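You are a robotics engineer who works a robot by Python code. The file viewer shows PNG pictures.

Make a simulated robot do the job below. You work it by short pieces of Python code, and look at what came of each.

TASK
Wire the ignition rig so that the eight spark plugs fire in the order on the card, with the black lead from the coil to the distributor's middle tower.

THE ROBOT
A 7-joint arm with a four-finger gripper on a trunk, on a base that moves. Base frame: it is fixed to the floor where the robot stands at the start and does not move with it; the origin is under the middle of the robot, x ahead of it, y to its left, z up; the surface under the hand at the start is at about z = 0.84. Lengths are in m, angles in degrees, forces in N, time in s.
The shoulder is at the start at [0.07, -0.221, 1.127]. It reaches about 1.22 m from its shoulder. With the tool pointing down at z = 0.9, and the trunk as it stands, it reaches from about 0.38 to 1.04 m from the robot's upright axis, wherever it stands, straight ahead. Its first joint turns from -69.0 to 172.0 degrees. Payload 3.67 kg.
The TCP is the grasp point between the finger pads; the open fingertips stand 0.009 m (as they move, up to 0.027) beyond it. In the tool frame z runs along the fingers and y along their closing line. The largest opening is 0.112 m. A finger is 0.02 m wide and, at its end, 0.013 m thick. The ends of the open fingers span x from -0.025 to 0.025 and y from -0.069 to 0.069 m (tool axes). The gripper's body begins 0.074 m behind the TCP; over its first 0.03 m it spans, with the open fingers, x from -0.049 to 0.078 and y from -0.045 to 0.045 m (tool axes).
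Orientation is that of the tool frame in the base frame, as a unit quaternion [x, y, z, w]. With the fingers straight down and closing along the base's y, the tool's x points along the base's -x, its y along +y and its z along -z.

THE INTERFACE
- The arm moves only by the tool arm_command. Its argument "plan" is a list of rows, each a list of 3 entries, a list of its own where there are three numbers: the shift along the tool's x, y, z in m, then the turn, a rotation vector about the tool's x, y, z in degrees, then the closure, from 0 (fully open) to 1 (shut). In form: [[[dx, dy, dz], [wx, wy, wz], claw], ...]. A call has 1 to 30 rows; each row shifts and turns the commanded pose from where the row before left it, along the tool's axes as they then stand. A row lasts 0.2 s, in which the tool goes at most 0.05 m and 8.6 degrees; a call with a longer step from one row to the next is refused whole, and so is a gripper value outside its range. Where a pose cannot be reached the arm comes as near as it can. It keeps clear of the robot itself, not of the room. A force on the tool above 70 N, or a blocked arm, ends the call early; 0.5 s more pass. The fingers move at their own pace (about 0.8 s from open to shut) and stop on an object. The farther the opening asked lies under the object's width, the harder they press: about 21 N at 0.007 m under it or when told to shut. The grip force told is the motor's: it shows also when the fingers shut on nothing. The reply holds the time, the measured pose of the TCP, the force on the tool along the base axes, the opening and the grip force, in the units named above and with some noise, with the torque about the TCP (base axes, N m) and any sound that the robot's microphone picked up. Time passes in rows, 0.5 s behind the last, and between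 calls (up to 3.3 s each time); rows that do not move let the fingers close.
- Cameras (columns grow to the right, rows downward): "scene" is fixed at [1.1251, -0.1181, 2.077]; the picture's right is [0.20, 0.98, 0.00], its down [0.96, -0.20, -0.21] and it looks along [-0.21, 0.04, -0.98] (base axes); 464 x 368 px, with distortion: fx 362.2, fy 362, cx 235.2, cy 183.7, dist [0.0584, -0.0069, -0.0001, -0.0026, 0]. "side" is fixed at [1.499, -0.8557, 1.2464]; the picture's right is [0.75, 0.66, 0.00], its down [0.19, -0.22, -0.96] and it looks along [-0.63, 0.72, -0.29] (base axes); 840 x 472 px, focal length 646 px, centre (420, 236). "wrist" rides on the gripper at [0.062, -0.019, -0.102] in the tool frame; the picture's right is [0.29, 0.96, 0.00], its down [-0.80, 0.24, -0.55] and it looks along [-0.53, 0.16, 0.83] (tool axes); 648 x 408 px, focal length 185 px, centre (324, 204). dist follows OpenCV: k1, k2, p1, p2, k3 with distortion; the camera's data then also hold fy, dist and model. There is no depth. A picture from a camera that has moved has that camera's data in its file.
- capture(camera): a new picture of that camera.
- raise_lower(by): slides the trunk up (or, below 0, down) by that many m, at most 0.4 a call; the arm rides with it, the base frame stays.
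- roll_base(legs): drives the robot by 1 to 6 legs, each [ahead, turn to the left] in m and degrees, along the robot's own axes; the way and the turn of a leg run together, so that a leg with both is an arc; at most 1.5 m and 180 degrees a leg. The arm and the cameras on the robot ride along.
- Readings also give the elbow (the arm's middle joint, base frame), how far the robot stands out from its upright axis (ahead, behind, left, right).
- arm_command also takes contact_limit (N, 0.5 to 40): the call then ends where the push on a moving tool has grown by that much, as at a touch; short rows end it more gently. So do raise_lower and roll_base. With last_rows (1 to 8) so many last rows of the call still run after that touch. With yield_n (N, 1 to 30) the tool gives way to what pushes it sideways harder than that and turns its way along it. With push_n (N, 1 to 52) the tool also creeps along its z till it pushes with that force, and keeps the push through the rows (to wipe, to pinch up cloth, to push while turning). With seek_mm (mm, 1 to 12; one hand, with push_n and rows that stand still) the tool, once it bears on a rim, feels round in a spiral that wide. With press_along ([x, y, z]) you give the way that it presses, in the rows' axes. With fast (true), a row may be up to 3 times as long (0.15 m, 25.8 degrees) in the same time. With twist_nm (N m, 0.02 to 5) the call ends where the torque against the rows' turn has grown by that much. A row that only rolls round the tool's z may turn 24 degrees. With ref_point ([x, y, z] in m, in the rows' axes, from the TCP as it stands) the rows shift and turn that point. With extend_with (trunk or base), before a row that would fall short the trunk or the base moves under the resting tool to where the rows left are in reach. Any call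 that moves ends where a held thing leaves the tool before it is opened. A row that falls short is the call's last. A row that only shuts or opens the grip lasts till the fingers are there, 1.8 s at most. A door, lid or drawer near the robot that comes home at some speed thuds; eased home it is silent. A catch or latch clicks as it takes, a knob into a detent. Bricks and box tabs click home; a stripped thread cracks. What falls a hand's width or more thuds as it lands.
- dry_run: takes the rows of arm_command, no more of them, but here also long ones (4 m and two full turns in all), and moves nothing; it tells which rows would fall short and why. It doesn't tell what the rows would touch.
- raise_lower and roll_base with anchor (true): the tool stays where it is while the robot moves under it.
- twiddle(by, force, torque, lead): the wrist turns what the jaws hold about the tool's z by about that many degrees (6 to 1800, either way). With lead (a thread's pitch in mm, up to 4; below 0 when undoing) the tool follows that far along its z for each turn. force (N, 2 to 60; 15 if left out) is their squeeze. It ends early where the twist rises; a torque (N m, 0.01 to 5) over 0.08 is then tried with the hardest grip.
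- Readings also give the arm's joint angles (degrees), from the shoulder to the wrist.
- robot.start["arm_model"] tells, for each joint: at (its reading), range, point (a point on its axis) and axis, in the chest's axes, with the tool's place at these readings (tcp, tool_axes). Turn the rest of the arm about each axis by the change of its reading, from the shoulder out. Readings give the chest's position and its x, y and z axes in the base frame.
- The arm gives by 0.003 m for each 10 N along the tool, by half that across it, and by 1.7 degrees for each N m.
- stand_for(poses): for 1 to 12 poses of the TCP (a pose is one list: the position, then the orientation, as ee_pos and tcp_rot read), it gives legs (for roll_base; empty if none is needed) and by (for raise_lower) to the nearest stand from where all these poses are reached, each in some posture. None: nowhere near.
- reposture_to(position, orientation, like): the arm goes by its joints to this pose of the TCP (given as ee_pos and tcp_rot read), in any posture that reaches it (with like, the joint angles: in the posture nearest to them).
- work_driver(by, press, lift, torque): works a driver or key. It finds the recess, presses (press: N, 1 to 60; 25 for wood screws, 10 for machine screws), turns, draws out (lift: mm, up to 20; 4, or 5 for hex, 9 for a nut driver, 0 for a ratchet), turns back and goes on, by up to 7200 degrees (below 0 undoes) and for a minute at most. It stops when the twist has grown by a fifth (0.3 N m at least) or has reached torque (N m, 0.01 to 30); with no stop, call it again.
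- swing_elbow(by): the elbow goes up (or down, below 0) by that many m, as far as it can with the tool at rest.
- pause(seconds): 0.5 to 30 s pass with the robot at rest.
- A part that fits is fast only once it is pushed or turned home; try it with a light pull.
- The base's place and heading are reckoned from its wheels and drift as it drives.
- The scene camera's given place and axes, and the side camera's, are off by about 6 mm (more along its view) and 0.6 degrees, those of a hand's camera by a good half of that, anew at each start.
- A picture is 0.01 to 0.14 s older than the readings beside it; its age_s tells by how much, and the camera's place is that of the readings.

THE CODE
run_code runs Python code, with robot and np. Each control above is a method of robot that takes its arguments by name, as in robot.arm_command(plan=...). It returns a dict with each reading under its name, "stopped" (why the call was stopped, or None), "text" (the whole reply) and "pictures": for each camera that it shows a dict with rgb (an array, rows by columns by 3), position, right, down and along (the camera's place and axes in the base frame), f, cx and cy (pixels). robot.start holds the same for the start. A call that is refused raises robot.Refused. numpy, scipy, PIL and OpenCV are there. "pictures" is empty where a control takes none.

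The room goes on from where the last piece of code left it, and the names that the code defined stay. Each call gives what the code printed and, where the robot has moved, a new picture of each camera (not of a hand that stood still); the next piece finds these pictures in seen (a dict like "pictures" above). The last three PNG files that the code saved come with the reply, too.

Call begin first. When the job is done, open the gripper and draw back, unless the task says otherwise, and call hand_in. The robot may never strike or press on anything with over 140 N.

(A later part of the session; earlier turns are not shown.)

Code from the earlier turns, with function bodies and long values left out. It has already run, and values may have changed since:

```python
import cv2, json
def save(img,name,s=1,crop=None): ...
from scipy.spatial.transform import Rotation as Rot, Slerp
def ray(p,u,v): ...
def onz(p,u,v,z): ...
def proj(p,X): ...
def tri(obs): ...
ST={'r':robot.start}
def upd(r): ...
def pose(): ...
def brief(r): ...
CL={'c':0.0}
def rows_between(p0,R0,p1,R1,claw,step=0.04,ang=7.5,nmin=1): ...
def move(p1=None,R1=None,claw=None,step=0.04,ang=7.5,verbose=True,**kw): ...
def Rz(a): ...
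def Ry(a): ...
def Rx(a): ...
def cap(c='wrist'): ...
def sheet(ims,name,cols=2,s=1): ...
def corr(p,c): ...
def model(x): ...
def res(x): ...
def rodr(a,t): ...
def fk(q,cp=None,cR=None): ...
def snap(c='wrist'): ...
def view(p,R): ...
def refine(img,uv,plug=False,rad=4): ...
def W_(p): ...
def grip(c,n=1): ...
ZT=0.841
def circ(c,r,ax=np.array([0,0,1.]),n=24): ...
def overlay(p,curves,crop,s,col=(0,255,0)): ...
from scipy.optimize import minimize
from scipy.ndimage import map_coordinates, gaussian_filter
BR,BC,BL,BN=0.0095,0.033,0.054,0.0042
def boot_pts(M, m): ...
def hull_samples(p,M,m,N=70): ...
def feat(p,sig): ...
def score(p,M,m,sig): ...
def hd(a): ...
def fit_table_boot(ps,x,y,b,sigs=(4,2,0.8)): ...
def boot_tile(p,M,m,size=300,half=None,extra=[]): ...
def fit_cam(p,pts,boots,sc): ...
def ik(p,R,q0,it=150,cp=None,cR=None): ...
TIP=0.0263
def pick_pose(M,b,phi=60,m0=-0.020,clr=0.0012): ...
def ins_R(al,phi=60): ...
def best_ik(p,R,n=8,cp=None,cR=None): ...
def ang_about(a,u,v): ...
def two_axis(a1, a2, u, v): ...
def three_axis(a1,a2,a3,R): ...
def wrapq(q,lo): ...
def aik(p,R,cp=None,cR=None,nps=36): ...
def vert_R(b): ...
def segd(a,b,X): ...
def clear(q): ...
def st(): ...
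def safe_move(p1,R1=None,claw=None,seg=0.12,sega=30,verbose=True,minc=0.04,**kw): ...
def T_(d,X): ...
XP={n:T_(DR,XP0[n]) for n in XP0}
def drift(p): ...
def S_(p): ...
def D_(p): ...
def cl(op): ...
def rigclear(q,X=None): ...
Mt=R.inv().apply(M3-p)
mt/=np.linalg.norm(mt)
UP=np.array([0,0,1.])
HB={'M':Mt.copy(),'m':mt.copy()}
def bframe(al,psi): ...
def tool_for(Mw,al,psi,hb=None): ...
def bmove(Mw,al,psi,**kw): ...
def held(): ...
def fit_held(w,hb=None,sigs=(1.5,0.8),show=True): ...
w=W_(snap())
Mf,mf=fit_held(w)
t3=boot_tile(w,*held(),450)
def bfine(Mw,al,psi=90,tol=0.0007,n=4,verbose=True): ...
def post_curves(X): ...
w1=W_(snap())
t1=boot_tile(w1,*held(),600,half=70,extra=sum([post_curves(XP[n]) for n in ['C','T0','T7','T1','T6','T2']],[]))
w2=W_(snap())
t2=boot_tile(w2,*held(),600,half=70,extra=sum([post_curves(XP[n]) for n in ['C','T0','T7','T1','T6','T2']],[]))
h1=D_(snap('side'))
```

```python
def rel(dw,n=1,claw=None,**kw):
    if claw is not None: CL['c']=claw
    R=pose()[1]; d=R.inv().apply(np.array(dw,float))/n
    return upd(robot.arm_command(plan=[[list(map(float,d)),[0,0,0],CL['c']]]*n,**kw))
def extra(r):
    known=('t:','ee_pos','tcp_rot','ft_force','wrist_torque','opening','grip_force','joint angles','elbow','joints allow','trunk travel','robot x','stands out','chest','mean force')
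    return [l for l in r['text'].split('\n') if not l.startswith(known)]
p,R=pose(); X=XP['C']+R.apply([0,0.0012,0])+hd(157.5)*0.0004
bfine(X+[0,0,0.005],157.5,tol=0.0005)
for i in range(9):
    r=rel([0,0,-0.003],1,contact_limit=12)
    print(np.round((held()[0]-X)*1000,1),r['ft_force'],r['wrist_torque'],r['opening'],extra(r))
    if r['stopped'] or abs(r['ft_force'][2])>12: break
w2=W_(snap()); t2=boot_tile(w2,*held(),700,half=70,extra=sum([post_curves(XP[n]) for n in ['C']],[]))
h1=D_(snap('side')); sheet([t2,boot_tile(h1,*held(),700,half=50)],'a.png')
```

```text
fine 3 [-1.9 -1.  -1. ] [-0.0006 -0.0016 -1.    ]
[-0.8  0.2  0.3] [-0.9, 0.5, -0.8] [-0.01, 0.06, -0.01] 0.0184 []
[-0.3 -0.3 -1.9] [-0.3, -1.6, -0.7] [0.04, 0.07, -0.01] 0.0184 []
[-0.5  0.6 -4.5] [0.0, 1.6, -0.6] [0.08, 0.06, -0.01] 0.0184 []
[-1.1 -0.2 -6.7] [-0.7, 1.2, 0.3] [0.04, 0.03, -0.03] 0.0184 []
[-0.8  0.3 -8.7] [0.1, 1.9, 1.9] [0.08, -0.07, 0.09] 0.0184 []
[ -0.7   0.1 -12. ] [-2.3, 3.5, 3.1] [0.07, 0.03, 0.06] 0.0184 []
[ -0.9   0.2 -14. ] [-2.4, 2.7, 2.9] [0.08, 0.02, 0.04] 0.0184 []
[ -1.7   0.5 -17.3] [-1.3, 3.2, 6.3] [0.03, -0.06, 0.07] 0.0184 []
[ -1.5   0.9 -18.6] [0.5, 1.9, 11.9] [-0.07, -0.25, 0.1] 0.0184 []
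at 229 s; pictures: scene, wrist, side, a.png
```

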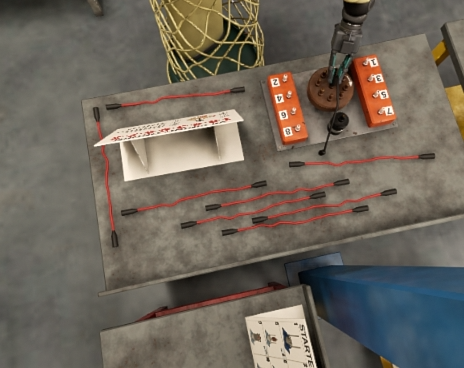

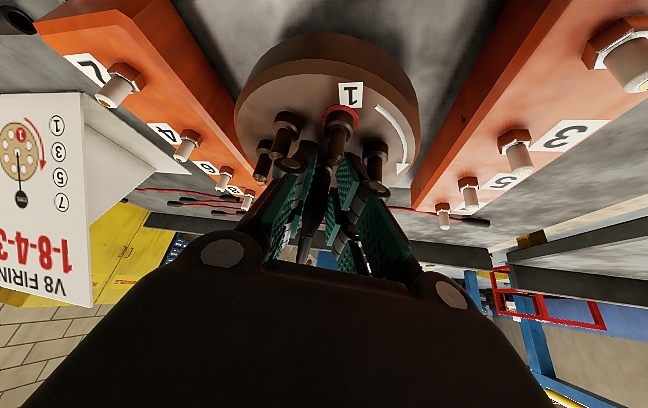

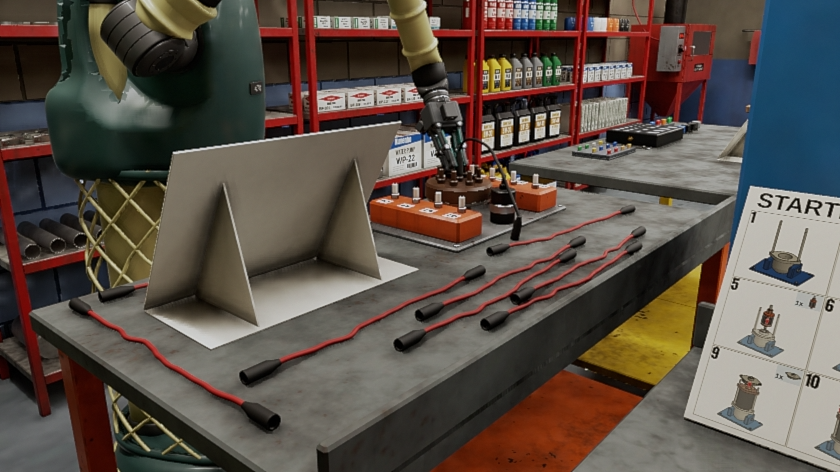

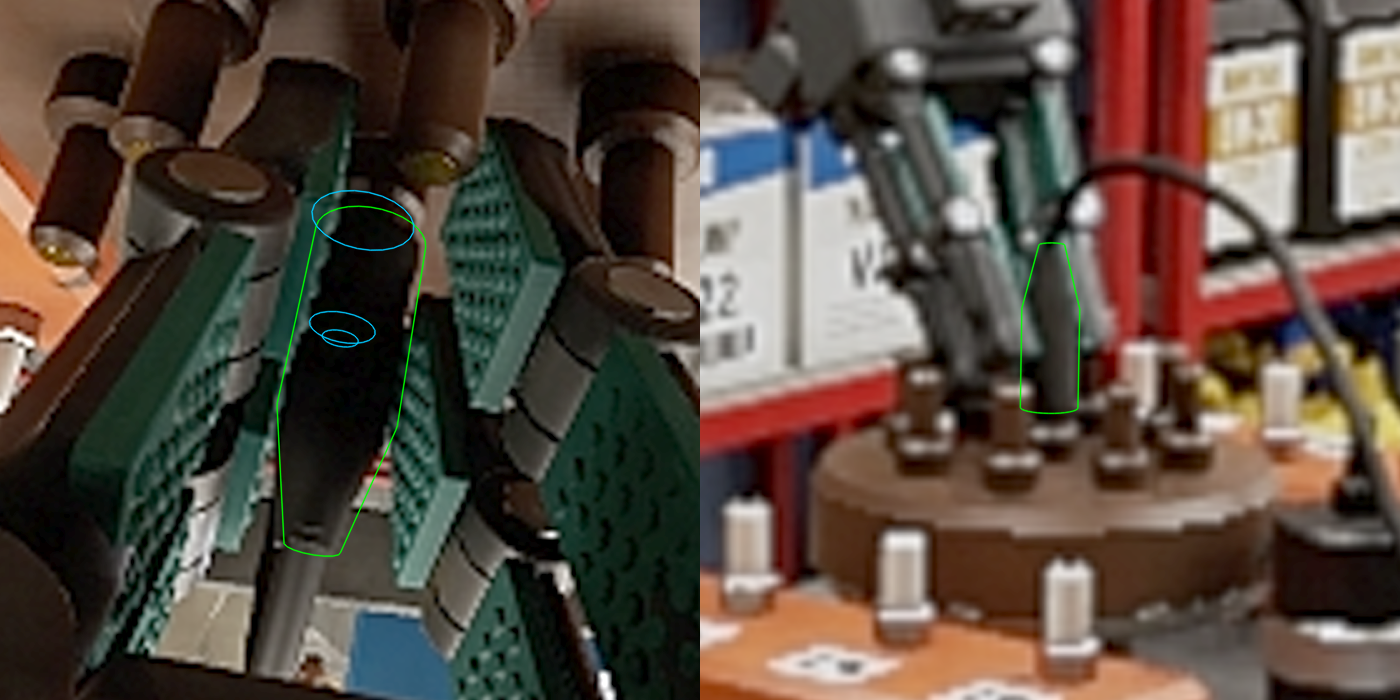

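```python
for i in range(10):
    r=rel([0,0,-0.001],1,contact_limit=12)
    print(np.round((held()[0]-X)*1000,1),r['ft_force'],r['wrist_torque'],r['opening'],extra(r))
    if r['stopped'] or abs(r['ft_force'][2])>24: break
w2=W_(snap()); print(brief(ST['r'])); t2=boot_tile(w2,*held(),700,half=70,extra=sum([post_curves(XP[n]) for n in ['C']],[]))
h1=D_(snap('side')); sheet([t2,boot_tile(h1,*held(),700,half=50)],'a.png')
```

```text
[ -1.4   1.1 -18.7] [0.1, 0.4, 13.8] [-0.18, -0.3, -0.01] 0.0184 []
[ -0.4  -0.5 -20.7] [-2.6, 2.6, 9.7] [-0.04, -0.15, 0.04] 0.0184 []
[ -0.3  -0.5 -21.2] [0.5, 2.7, 9.3] [0.04, -0.2, 0.07] 0.0184 []
[ -0.2  -0.1 -20.9] [0.1, 2.7, 9.3] [-0.03, -0.21, 0.08] 0.0184 []
[ -0.   -0.1 -22.8] [0.8, 2.2, 9.6] [-0.07, -0.21, 0.06] 0.0184 ['heard: snap']
[ -0.   -0.1 -23. ] [0.9, 2.7, 10.4] [-0.1, -0.26, 0.07] 0.0184 []
[ -0.   -0.2 -23.2] [0.7, 2.0, 15.9] [-0.12, -0.39, 0.05] 0.0184 []
[ -0.   -0.3 -23.1] [1.2, 1.8, 16.9] [-0.17, -0.41, 0.03] 0.0184 []
[ -0.1  -0.1 -22.8] [0.4, 1.2, 20.0] [-0.18, -0.46, 0.01] 0.0184 []
[ -0.1  -0.1 -22.8] [2.0, -1.3, 21.6] [-0.24, -0.49, -0.02] 0.0184 []
t=234.8 pos=[0.5874, 0.33, 0.9673] F=[1.6, -0.4, 21.5] T=[-0.23, -0.48, 0.0] op=0.0184 gf=20.5 stop=None
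at 235 s; pictures: scene, wrist, side, a.png
```

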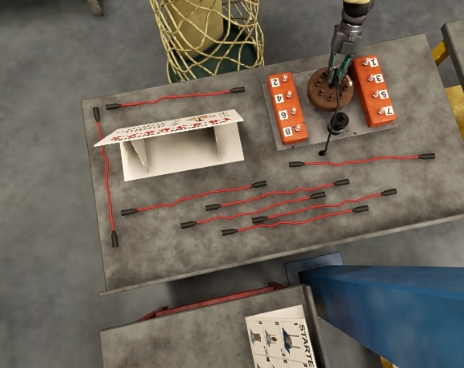

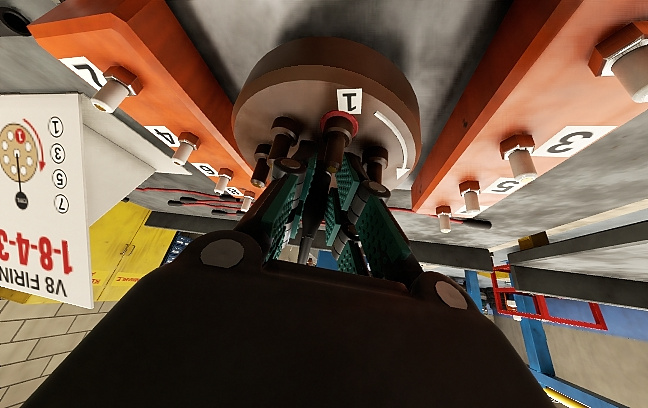

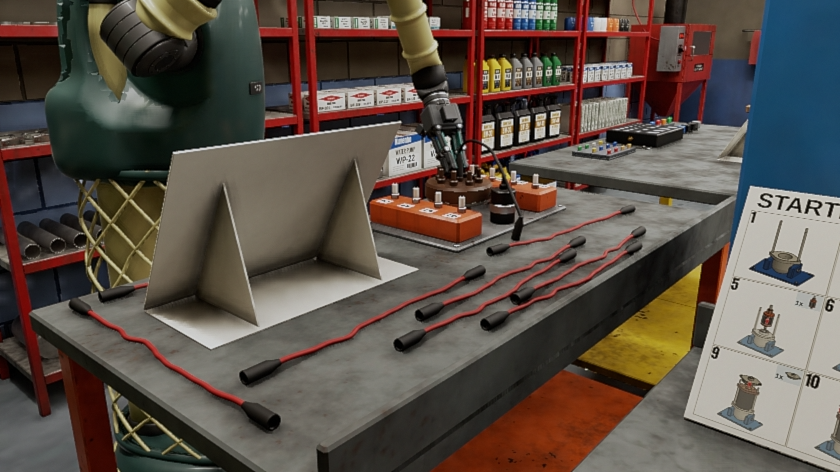

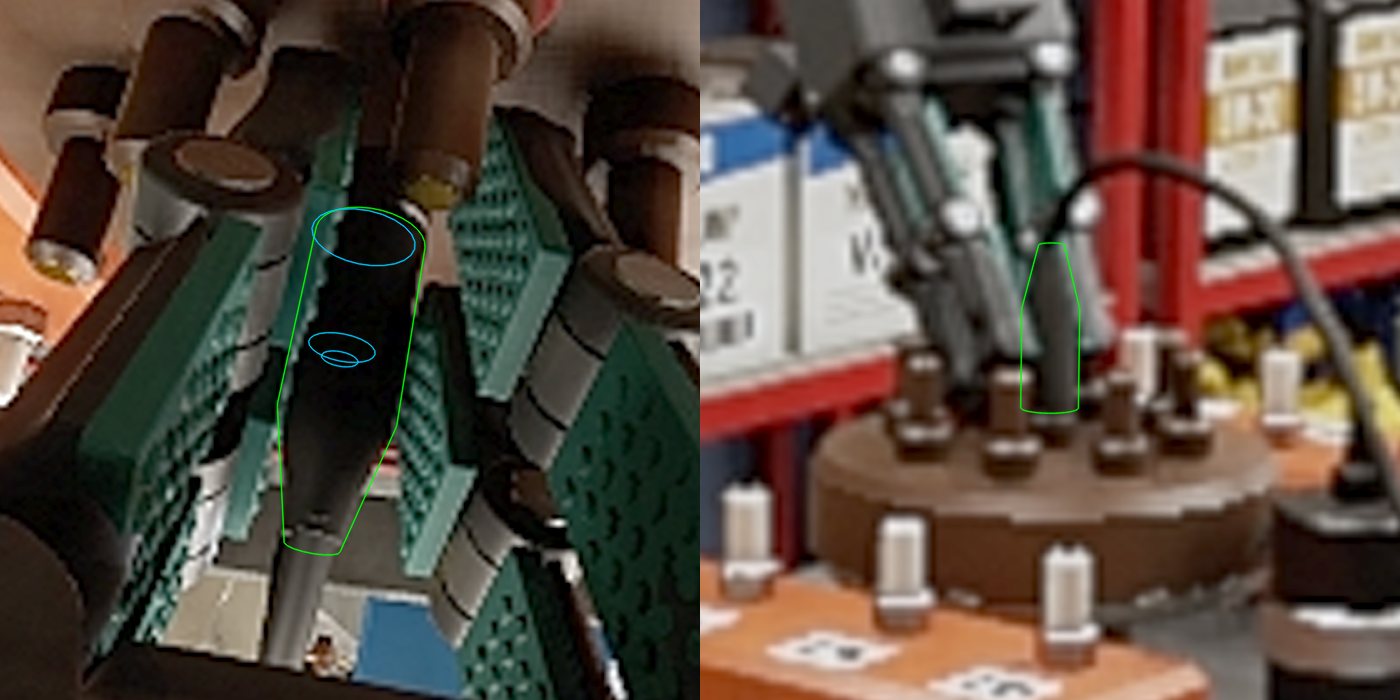

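```python
def meanF():
    r=upd(robot.pause(seconds=0.5)); return np.array(r.get('mean force',r['ft_force']))
for i in range(8):
    F=meanF(); print(np.round((held()[0]-X)*1000,1),F)
    if F[2]<-2: break
    r=rel([0,0,max(0.001,(F[2]+1)*0.00022)],1)
    if extra(r): print(extra(r))
r=rel([0,0,-0.0007]); print(meanF())
grip(cl(0.026),2)
p,R=pose()
r=move(p+R.apply([0,0,-0.02])+[0,0,0.025],R,step=0.008,contact_limit=5)
p,R=pose()
r=move(p+R.apply([0,0,-0.06]),R,step=0.015)
w=W_(snap()); Ms=X-[0,0,0.023]
h1=D_(snap('side')); sheet([boot_tile(w,Ms,-UP,700,half=70),boot_tile(h1,Ms,-UP,700,half=80)],'a.png')
```

```text
[ -0.   -0.  -22.9] [ 0.75 -0.76 21.68]
[ -0.2  -0.2 -22.9] [-1.97  1.73  7.94]
[ -0.1  -0.  -22.8] [-2.99  1.    3.28]
[ -0.1  -0.  -22.8] [-3.37  0.34  3.64]
[ -0.1  -0.1 -22.7] [-1.33  0.47  0.75]
[ -0.6   0.5 -22.2] [-1.41  0.28 -2.72]
[-1.78  0.05 -2.58]
t=241.8 pos=[0.5877, 0.33, 0.9689] F=[1.2, 2.4, 1.2] T=[-0.02, 0.0, -0.04] op=0.0248 gf=0.0 stop=None
t=244.1 pos=[0.5772, 0.3336, 1.0097] F=[-0.3, -0.1, -0.2] T=[0.03, 0.0, 0.04] op=0.0259 gf=0.2 stop=None err [-0.6 -0.5 -1.1] 0.11
t=245.4 pos=[0.5465, 0.3454, 1.0611] F=[-0.1, -0.3, 0.2] T=[0.01, -0.04, 0.02] op=0.0259 gf=0.1 stop=None err [-1.1 -0.6  0.7] 0.11
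at 246 s; pictures: scene, wrist, side, a.png
```

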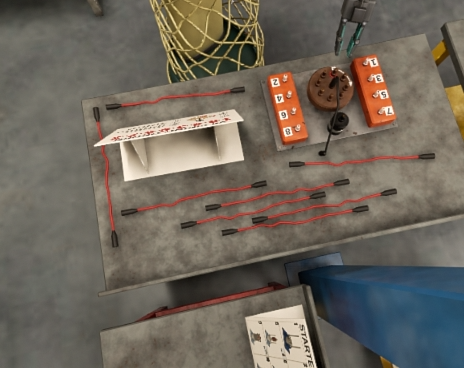

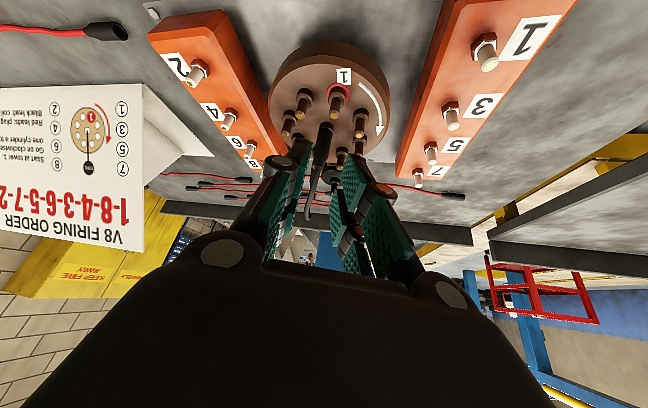

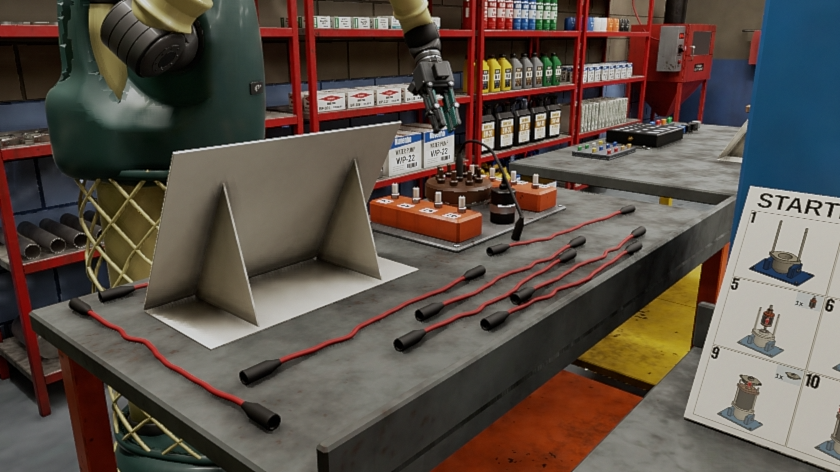

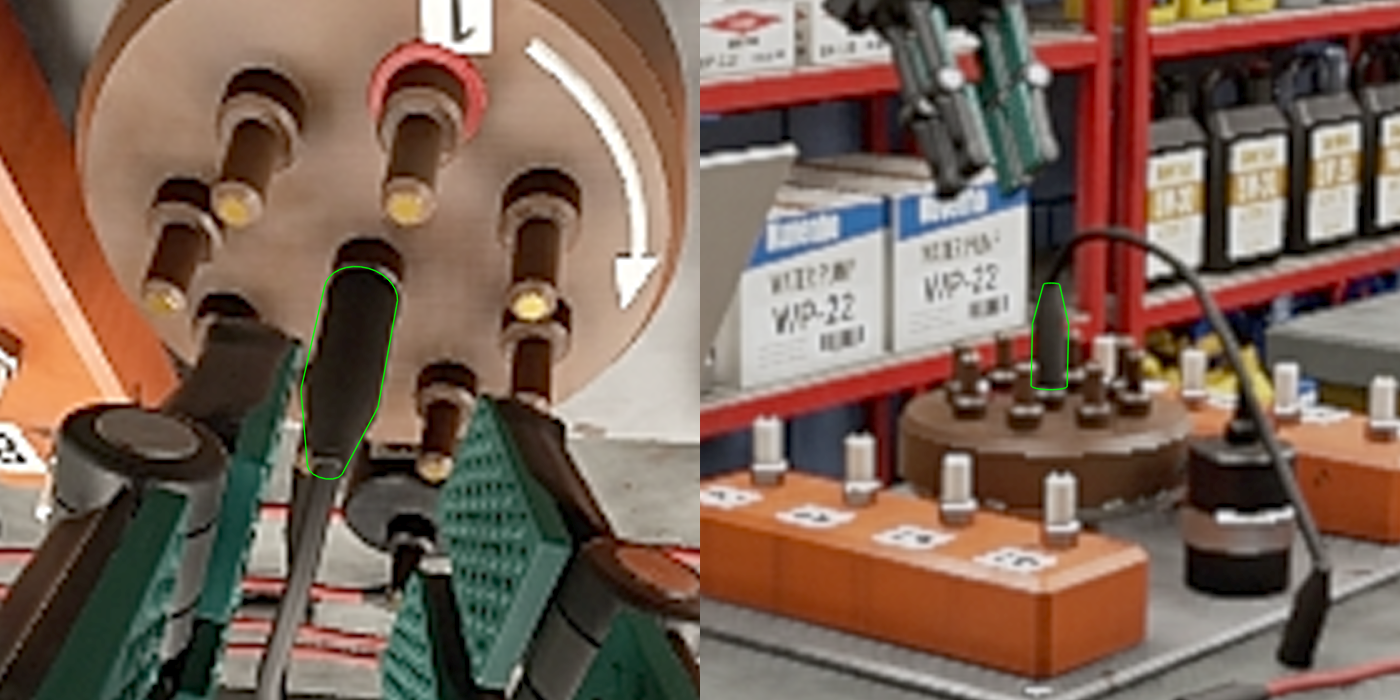

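```python
def gmask(p):
    if '_g' not in p:
        c=p['rgb'].astype(int); p['_g']=cv2.dilate(((c[...,1]>c[...,0]+12)&(c[...,1]>c[...,2]-5)).astype(np.uint8),np.ones((3,3),np.uint8)).astype(float)
    return p['_g']
def score(p,M,m,sig):
    pts,nr,_=hull_samples(p,M,m); F=feat(p,sig); o=max(sig,0.8)
    a=pts+nr*o-0.5; b=pts-nr*o-0.5
    g=map_coordinates(F,[a[:,1],a[:,0]],order=1,mode='nearest')-map_coordinates(F,[b[:,1],b[:,0]],order=1,mode='nearest')
    g=np.tanh(g/0.6)
    if p.get('maskg'):
        k=map_coordinates(gmask(p),[pts[:,1]-0.5,pts[:,0]-0.5],order=1,mode='nearest'); g=g*(1-k)+0.3*k
    return np.mean(g)
def fit_free(ps,M,m,sigs=(3,1.5,0.8),table=ZT,wts=None,prior=0.0):
    m=np.array(m)/np.linalg.norm(m); u=np.cross(m,[0.2,0.3,0.9]); u/=np.linalg.norm(u); w=np.cross(m,u); G=np.array(M)-m*0.025
    wts=wts or [1]*len(ps)
    def un(v):
        mm=m+np.radians(v[3])*u+np.radians(v[4])*w; mm/=np.linalg.norm(mm); return G+v[:3]/1000+mm*0.025,mm
    v=np.zeros(5)
    for sg in sigs:
        def f(v):
            M,mm=un(v); s=-sum(k*score(p,M,mm,sg if p['f']<200 else max(0.8,sg/2)) for p,k in zip(ps,wts))/sum(wts)
            if table is not None: s+=0.02*((M[2]-table-BR*np.sqrt(max(0,1-mm[2]**2)))*1000)**2
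            return s+prior*(v[:3]@v[:3]+0.15*v[3:]@v[3:])
        o=minimize(f,v,method='Nelder-Mead',options=dict(initial_simplex=v+np.vstack([np.zeros(5),np.diag([1,1,1,2.5,2.5])*sg]),xatol=0.05,fatol=1e-4)); v=o.x
    M,mm=un(v); print('free fit',M,mm,'az %.1f psi %.1f'%(np.degrees(np.arctan2(mm[1],mm[0])),np.degrees(np.arcsin(-mm[2]))),[round(score(p,M,mm,0.8),2) for p in ps]); return M,mm
sd=D_(snap('side')); sc_=S_(snap('scene'))
Mg,e1=tri([(sd,515,238.5),(sc_,323,154.5)]); Ng,e2=tri([(sd,521,217.5),(sc_,327,147)]); print(Mg,e1,Ng,e2)
Mf,mf=fit_free([sd,sc_],Mg,Mg-Ng,(2,0.8))
safe_move([0.6,0.33,1.16],vert_R(180))
safe_move([0.86,0.20,1.12],vert_R(270),claw=cl(0.05))
safe_move([0.88,0.22,0.98],ins_R(-30,62))
wa=W_(snap())
safe_move([0.835,0.17,0.94],ins_R(-80,62))
wb=W_(snap())
Mf,mf=fit_free([wa,wb],Mf,mf)
sheet([boot_tile(q,Mf,mf,400) for q in (wa,wb,sd,sc_)],'a.png',4)
```

```text
[0.814  0.2532 0.8432] [0.0039, 0.0039] [0.8094 0.264  0.8867] [0.0046, 0.0046]
free fit [0.8122 0.2503 0.8443] [-0.3252  0.1684 -0.9305] az 152.6 psi 68.5 [np.float64(0.75), np.float64(0.73)]
t=249.7 pos=[0.5994, 0.3316, 1.1636] F=[0.7, -0.3, 0.1] T=[-0.05, -0.02, 0.02] op=0.0259 gf=0.0 stop=None err [-0.6  1.6  3.6] q [130.8, 19.2, 54.6, 103.5, -53.9, -66.4, 90.9] clr 0.337
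t=254.8 pos=[0.8609, 0.1979, 1.121] F=[0.6, 0.2, -0.1] T=[-0.02, -0.01, 0.01] op=0.0497 gf=0.0 stop=None err [ 0.9 -2.1  1. ] q [115.0, 35.3, 61.2, 83.6, -68.1, -79.7, -22.2] clr 0.206
t=260.2 pos=[0.8789, 0.2207, 0.9817] F=[-0.4, -0.7, -0.1] T=[0.0, -0.01, 0.02] op=0.0497 gf=0.0 stop=None err [-1.1  0.7  1.7] q [110.3, 25.2, 37.2, 66.5, -21.5, -69.9, -113.7] clr 0.132
t=265.3 pos=[0.8372, 0.1714, 0.9393] F=[-0.2, 0.0, 0.2] T=[0.02, -0.01, -0.04] op=0.0497 gf=0.0 stop=None err [ 2.2  1.4 -0.7] q [126.1, 14.9, 4.2, 93.5, 30.1, -31.9, -109.2] clr 0.071
free fit [0.8128 0.2497 0.8437] [-0.2763  0.0544 -0.9595] az 168.9 psi 73.6 [np.float64(0.68), np.float64(0.76)]
at 266 s; pictures: scene, wrist, side, a.png
```

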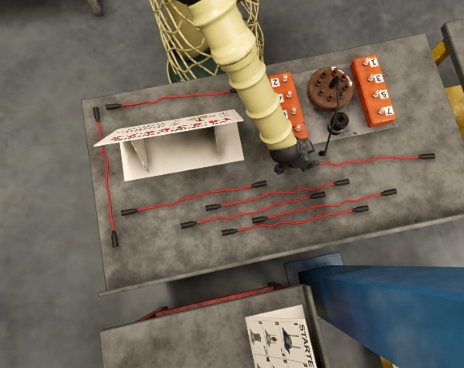

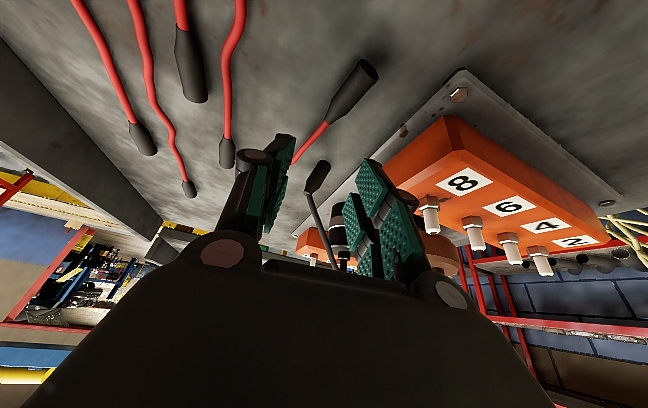

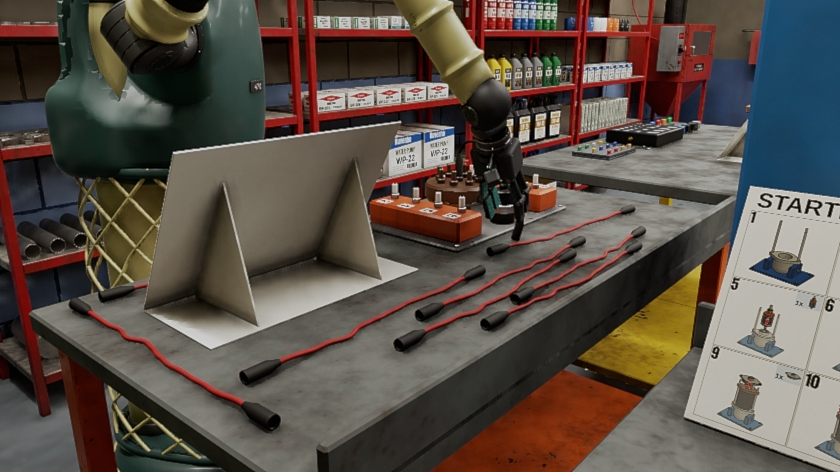

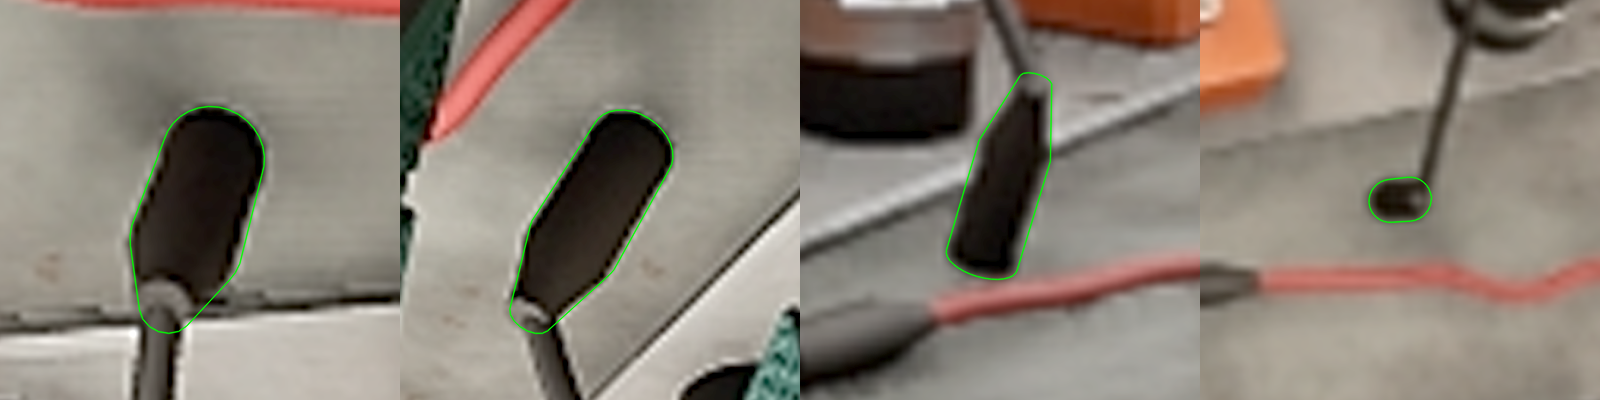

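```python
def grasp_pose(M,m,n,phi,d,sc):
    m=m/np.linalg.norm(m); n=n-m*(n@m); n/=np.linalg.norm(n); f=np.radians(phi)
    z=np.sin(f)*m-np.cos(f)*n; x=np.cos(f)*m+np.sin(f)*n; R=Rot.from_matrix(np.stack([x,np.cross(z,x),z],1))
    return M-m*sc-R.apply([-0.025+d,0,TIP]),R
def corners(p,R,op):
    return p+R.apply([[x,s*(op/2+t),TIP] for x in (-0.025,0.025) for s in (-1,1) for t in (0,0.013)])
def yaw_path(p,R,via,claw=None,**kw):
    p0=pose()[0]
    for i,Rv in enumerate(via): safe_move(p0+(np.array(p)-p0)*(i+1)/(len(via)+1),Rv,claw,verbose=False,**kw)
    return safe_move(p,R,claw,**kw)
G=Mf-mf*0.026; Mv=np.array([G[0],G[1],ZT+0.0008])
pk,Rk=grasp_pose(Mv,-UP,hd(79),65,0.014,0.019); print(corners(pk,Rk,0.034))
o=aik(pk,Rk); print(o[0])
safe_move([0.88,0.22,1.12],vert_R(270))
yaw_path([0.86,0.40,1.10],ins_R(79,65),[vert_R(200),vert_R(140)])
safe_move(pk+hd(79)*0.06+[0,0,0.04],Rk,claw=cl(0.036)); st()
wc=W_(snap()); Mf,mf=fit_free([wa,wb,wc],Mf,mf,(1.5,0.8))
sheet([boot_tile(q,Mf,mf,400) for q in (wa,wb,wc)],'a.png',3)
```

```text
[[0.8008 0.239  0.8667]
 [0.7881 0.2415 0.8667]
 [0.8342 0.2325 0.8667]
 [0.847  0.2301 0.8667]
 [0.8095 0.2835 0.8456]
 [0.7967 0.286  0.8456]
 [0.8429 0.277  0.8456]
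 [0.8556 0.2745 0.8456]]
(np.float64(32.2016321638103), array([103.597 ,   9.2016,  38.7873,  66.5568, 122.3381,  78.8586, -11.6312]), array([0.6447, 0.0071, 1.3413]))
t=268.7 pos=[0.8785, 0.2199, 1.118] F=[-0.1, 0.1, 0.0] T=[0.05, 0.0, -0.03] op=0.0497 gf=0.0 stop=None err [-1.5 -0.1 -2. ] q [133.0, -12.5, -13.7, 78.9, 21.9, -57.6, -76.0] clr 0.23
t=280.6 pos=[0.8613, 0.398, 1.0989] F=[0.2, 0.5, -0.3] T=[-0.03, 0.01, 0.02] op=0.0497 gf=0.1 stop=None err [ 1.3 -2.  -1.1] q [111.7, -17.5, -2.6, 36.9, -6.6, -93.5, 141.9] clr 0.338
t=283.2 pos=[0.8365, 0.3294, 0.9195] F=[-0.4, 0.5, 0.3] T=[0.01, -0.01, 0.03] op=0.0355 gf=0.1 stop=None err [ 1.1  1.6 -0.5] q [109.8, -16.6, -2.6, 56.4, -7.7, -72.7, 144.7] clr 0.284
q [109.8, -16.6, -2.6, 56.4, -7.7, -72.7, 144.7] elbow [0.5254, 0.182, 1.3808] clear 0.284 chest [0.0, -0.0003, 1.2459] [0.0008, 0.0004, 27.0]
free fit [0.8134 0.2495 0.8436] [-0.2796  0.0569 -0.9584] az 168.5 psi 73.4 [np.float64(0.67), np.float64(0.72), np.float64(0.59)]
at 284 s; pictures: scene, wrist, side, a.png
```

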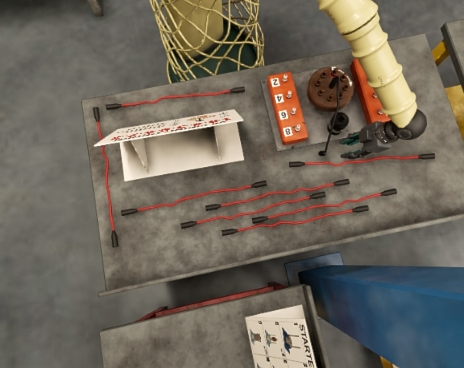

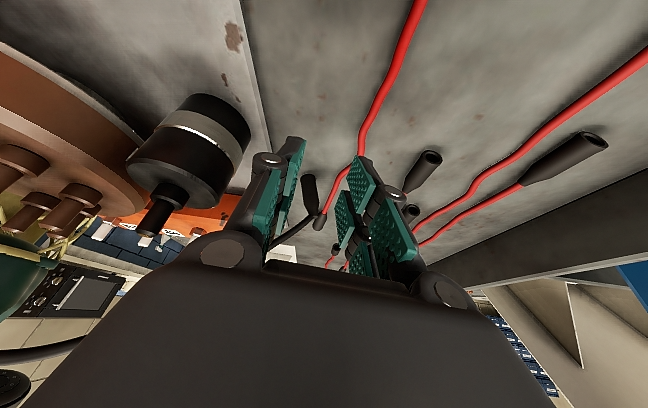

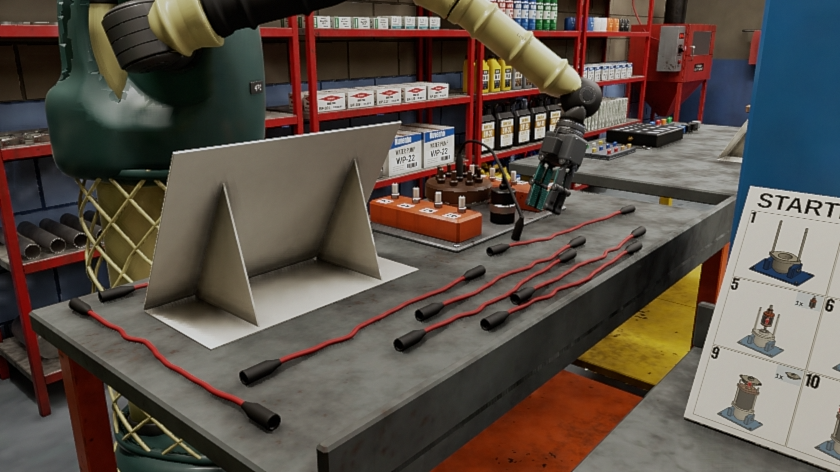

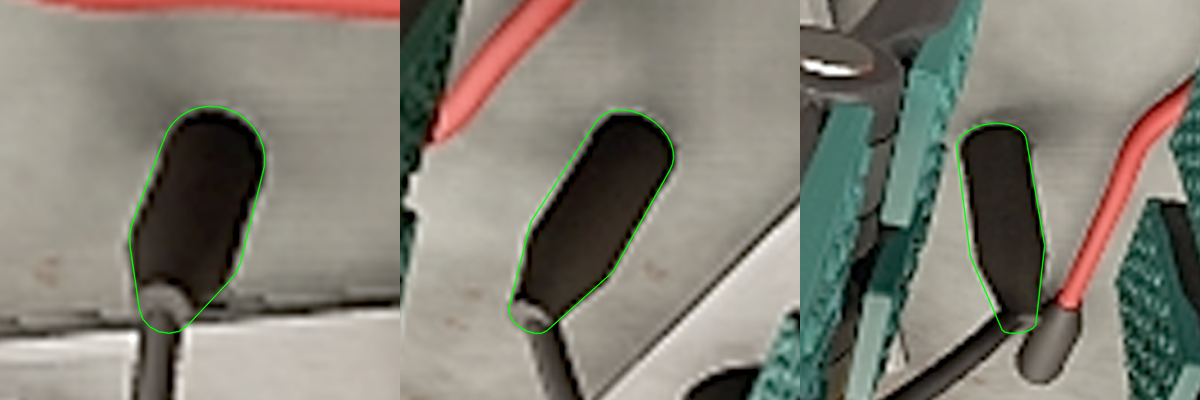

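```python
G=Mf-mf*0.026; Mv=np.array([G[0],G[1],ZT+0.0008])
pk,Rk=grasp_pose(Mv,-UP,hd(79),65,0.014,0.019)
move(pk+hd(79)*0.03+[0,0,0.012],Rk,step=0.015)
move(pk+[0,0,0.006],Rk,step=0.006,contact_limit=4)
move(pk,Rk,step=0.003,contact_limit=4)
wd=W_(snap()); wd['maskg']=1; t1=boot_tile(wd,Mf,mf,450)
grip(1.0,2)
we=W_(snap()); we['maskg']=1; p,R=pose()
Mt=R.inv().apply(Mv-p); mt=R.inv().apply(-UP); print(Mt,mt); Mt[1]=0; mt[1]=0; mt/=np.linalg.norm(mt); HB={'M':Mt,'m':mt}
t2=boot_tile(we,*held(),450); fit_held(we)
safe_move(p+[0,0,0.04],R)
wf=W_(snap()); wf['maskg']=1; t3=boot_tile(wf,*held(),450); fit_held(wf)
sd=D_(snap('side')); t4=boot_tile(sd,*held(),450,half=40)
sheet([t1,t2,t3,t4],'a.png',2)
```

```text
t=284.7 pos=[0.8284, 0.297, 0.8925] F=[0.0, 0.1, 0.2] T=[0.0, -0.02, 0.0] op=0.0355 gf=0.0 stop=None err [-2.  -1.1  0.5] 0.06
t=286.2 pos=[0.8248, 0.2688, 0.8874] F=[-0.3, 0.1, 0.9] T=[0.0, 0.0, 0.0] op=0.0355 gf=0.0 stop=None err [0.1 0.1 1.4] 0.23
t=287.5 pos=[0.825, 0.2687, 0.882] F=[-0.9, 0.5, 1.4] T=[0.0, -0.05, 0.01] op=0.0355 gf=0.2 stop=stopped in row 3: the force on the tool changed by as much as was asked; the commanded pose now lies on the row's line, as far along as the tool got err [0.3 0.  2. ] 0.21
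t=288.8 pos=[0.824, 0.2697, 0.8811] F=[0.7, 0.0, 0.1] T=[-0.01, -0.02, 0.01] op=0.0182 gf=21.4 stop=None
[-0.0032  0.0009  0.0449] [ 0.4241 -0.0025  0.9056]
held fit [ 0.5437  1.3921  0.4597 -0.4102 -0.487 ] [-0.0028  0.0012  0.0454] [ 0.4176 -0.0085  0.9086] 0.31
t=290.2 pos=[0.8267, 0.2682, 0.9217] F=[0.4, 0.9, -0.7] T=[0.0, -0.05, -0.03] op=0.0182 gf=21.1 stop=None err [ 2.8 -1.5  0.6] q [115.0, -15.3, -3.7, 68.2, -7.1, -65.4, 142.5] clr 0.264
held fit [-0.6213 -0.1231 -0.2913 -2.2008  0.3622] [-0.0047  0.      0.045 ] [0.389  0.0063 0.9212] 0.48
at 291 s; pictures: scene, wrist, side, a.png
```

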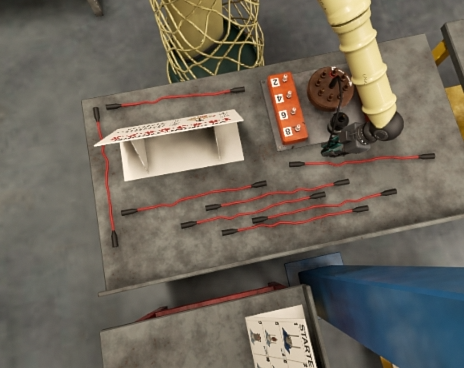

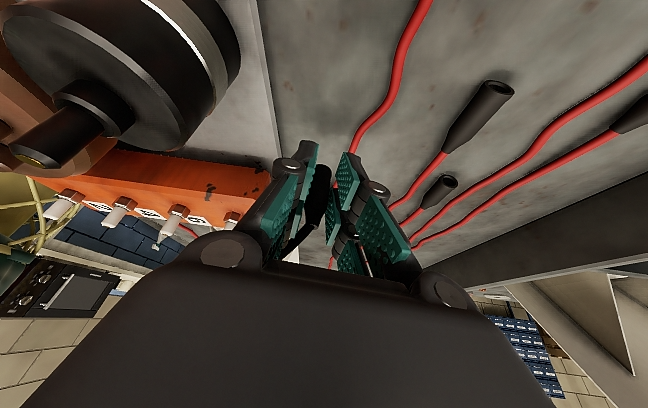

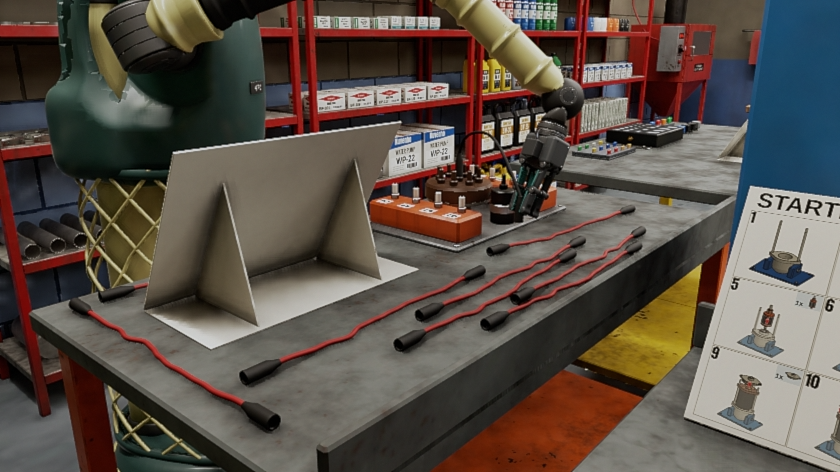

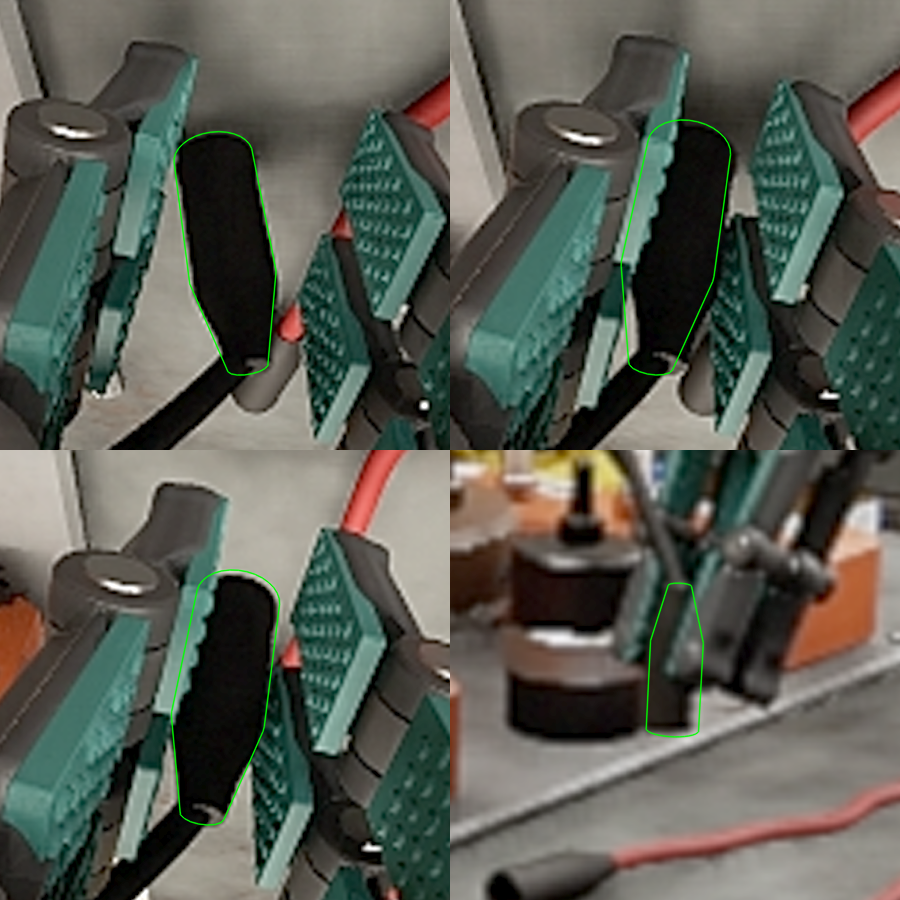

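```python
HB={'M':np.array([-0.0043,0,0.0448]),'m':np.array([0.40,0,0.9165])}
def look(X,others=[],size=650,half=70):
    w=W_(snap()); w['maskg']=1
    t=boot_tile(w,*held(),size,half=half,extra=sum([post_curves(x) for x in [X]+[XP[n] for n in others]],[]))
    h=D_(snap('side')); sheet([t,boot_tile(h,*held(),size,half=60)],'a.png'); return w
bmove([0.81,0.27,0.99],85,90,step=0.02)
bmove(XP['K']+[0,0,0.02],95,90,step=0.015)
bfine(XP['K']+[0,0,0.007],95)
w=look(XP['K']); fit_held(w)
```

```text
t=292.8 pos=[0.8118, 0.2924, 1.0276] F=[0.0, 0.2, -0.4] T=[0.03, -0.01, -0.01] op=0.0182 gf=21.6 stop=None err [-0.1  0.6 -1.7] q [123.9, -14.6, 2.0, 71.1, -11.1, -69.3, 139.6] clr 0.29
t=295.4 pos=[0.7306, 0.34, 1.0191] F=[-0.5, 0.3, -0.1] T=[0.01, -0.03, 0.02] op=0.0182 gf=21.0 stop=None err [-3.3  0.2  0.8] q [127.8, -15.2, 13.1, 79.5, -20.9, -64.1, 143.6] clr 0.326
fine 3 [-1.5 -0.8  0.6] [-0.001   0.0067 -1.    ]
held fit [ 0.2488  1.6466  0.4746  1.3076 -0.7589] [-0.0035  0.0013  0.045 ] [ 0.4208 -0.0132  0.9071] 0.45
at 301 s; pictures: scene, wrist, side, a.png
```

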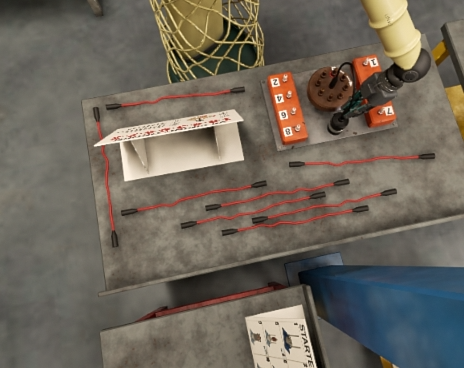

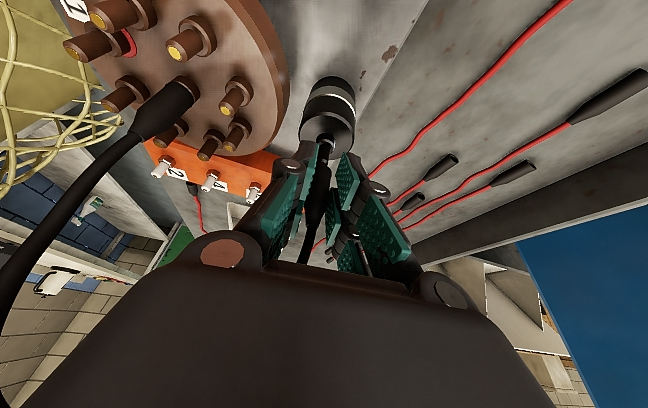

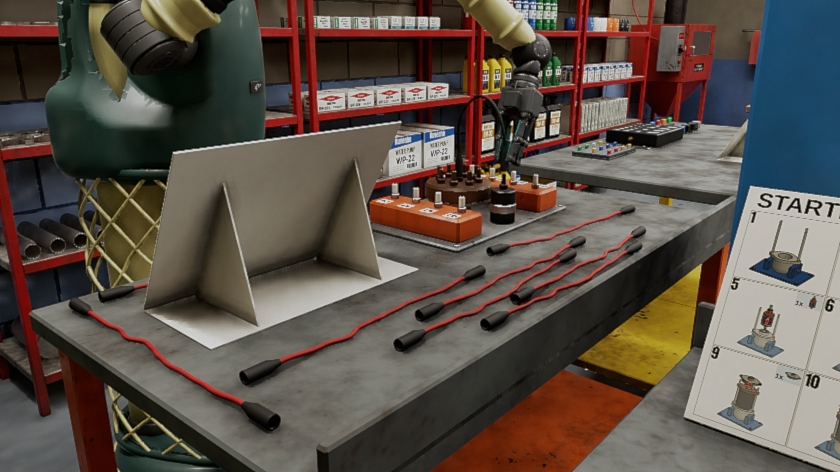

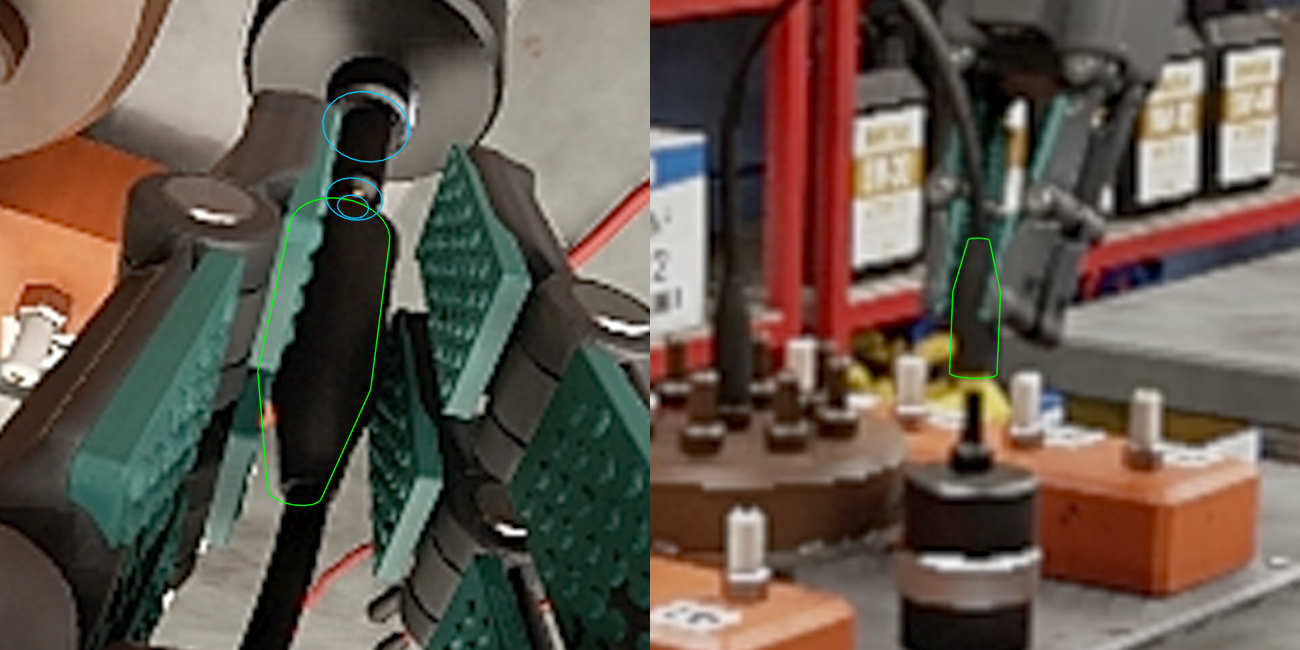

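```python
i1=overlay(w,sum([post_curves(XP[n]) for n in ['T1','T2','T3','T4','T5','K','P4','P6','P2']],[]),(60,0,380,220),3.5,(0,200,255))
ims=[boot_tile(q,XP['K'],UP,370,half=30,extra=post_curves(XP['K'])) for q in (wf,wc,wa)]
o=np.hstack(ims); sheet([i1,o],'a.png',1)
```

```text
at 301 s; pictures: a.png
```

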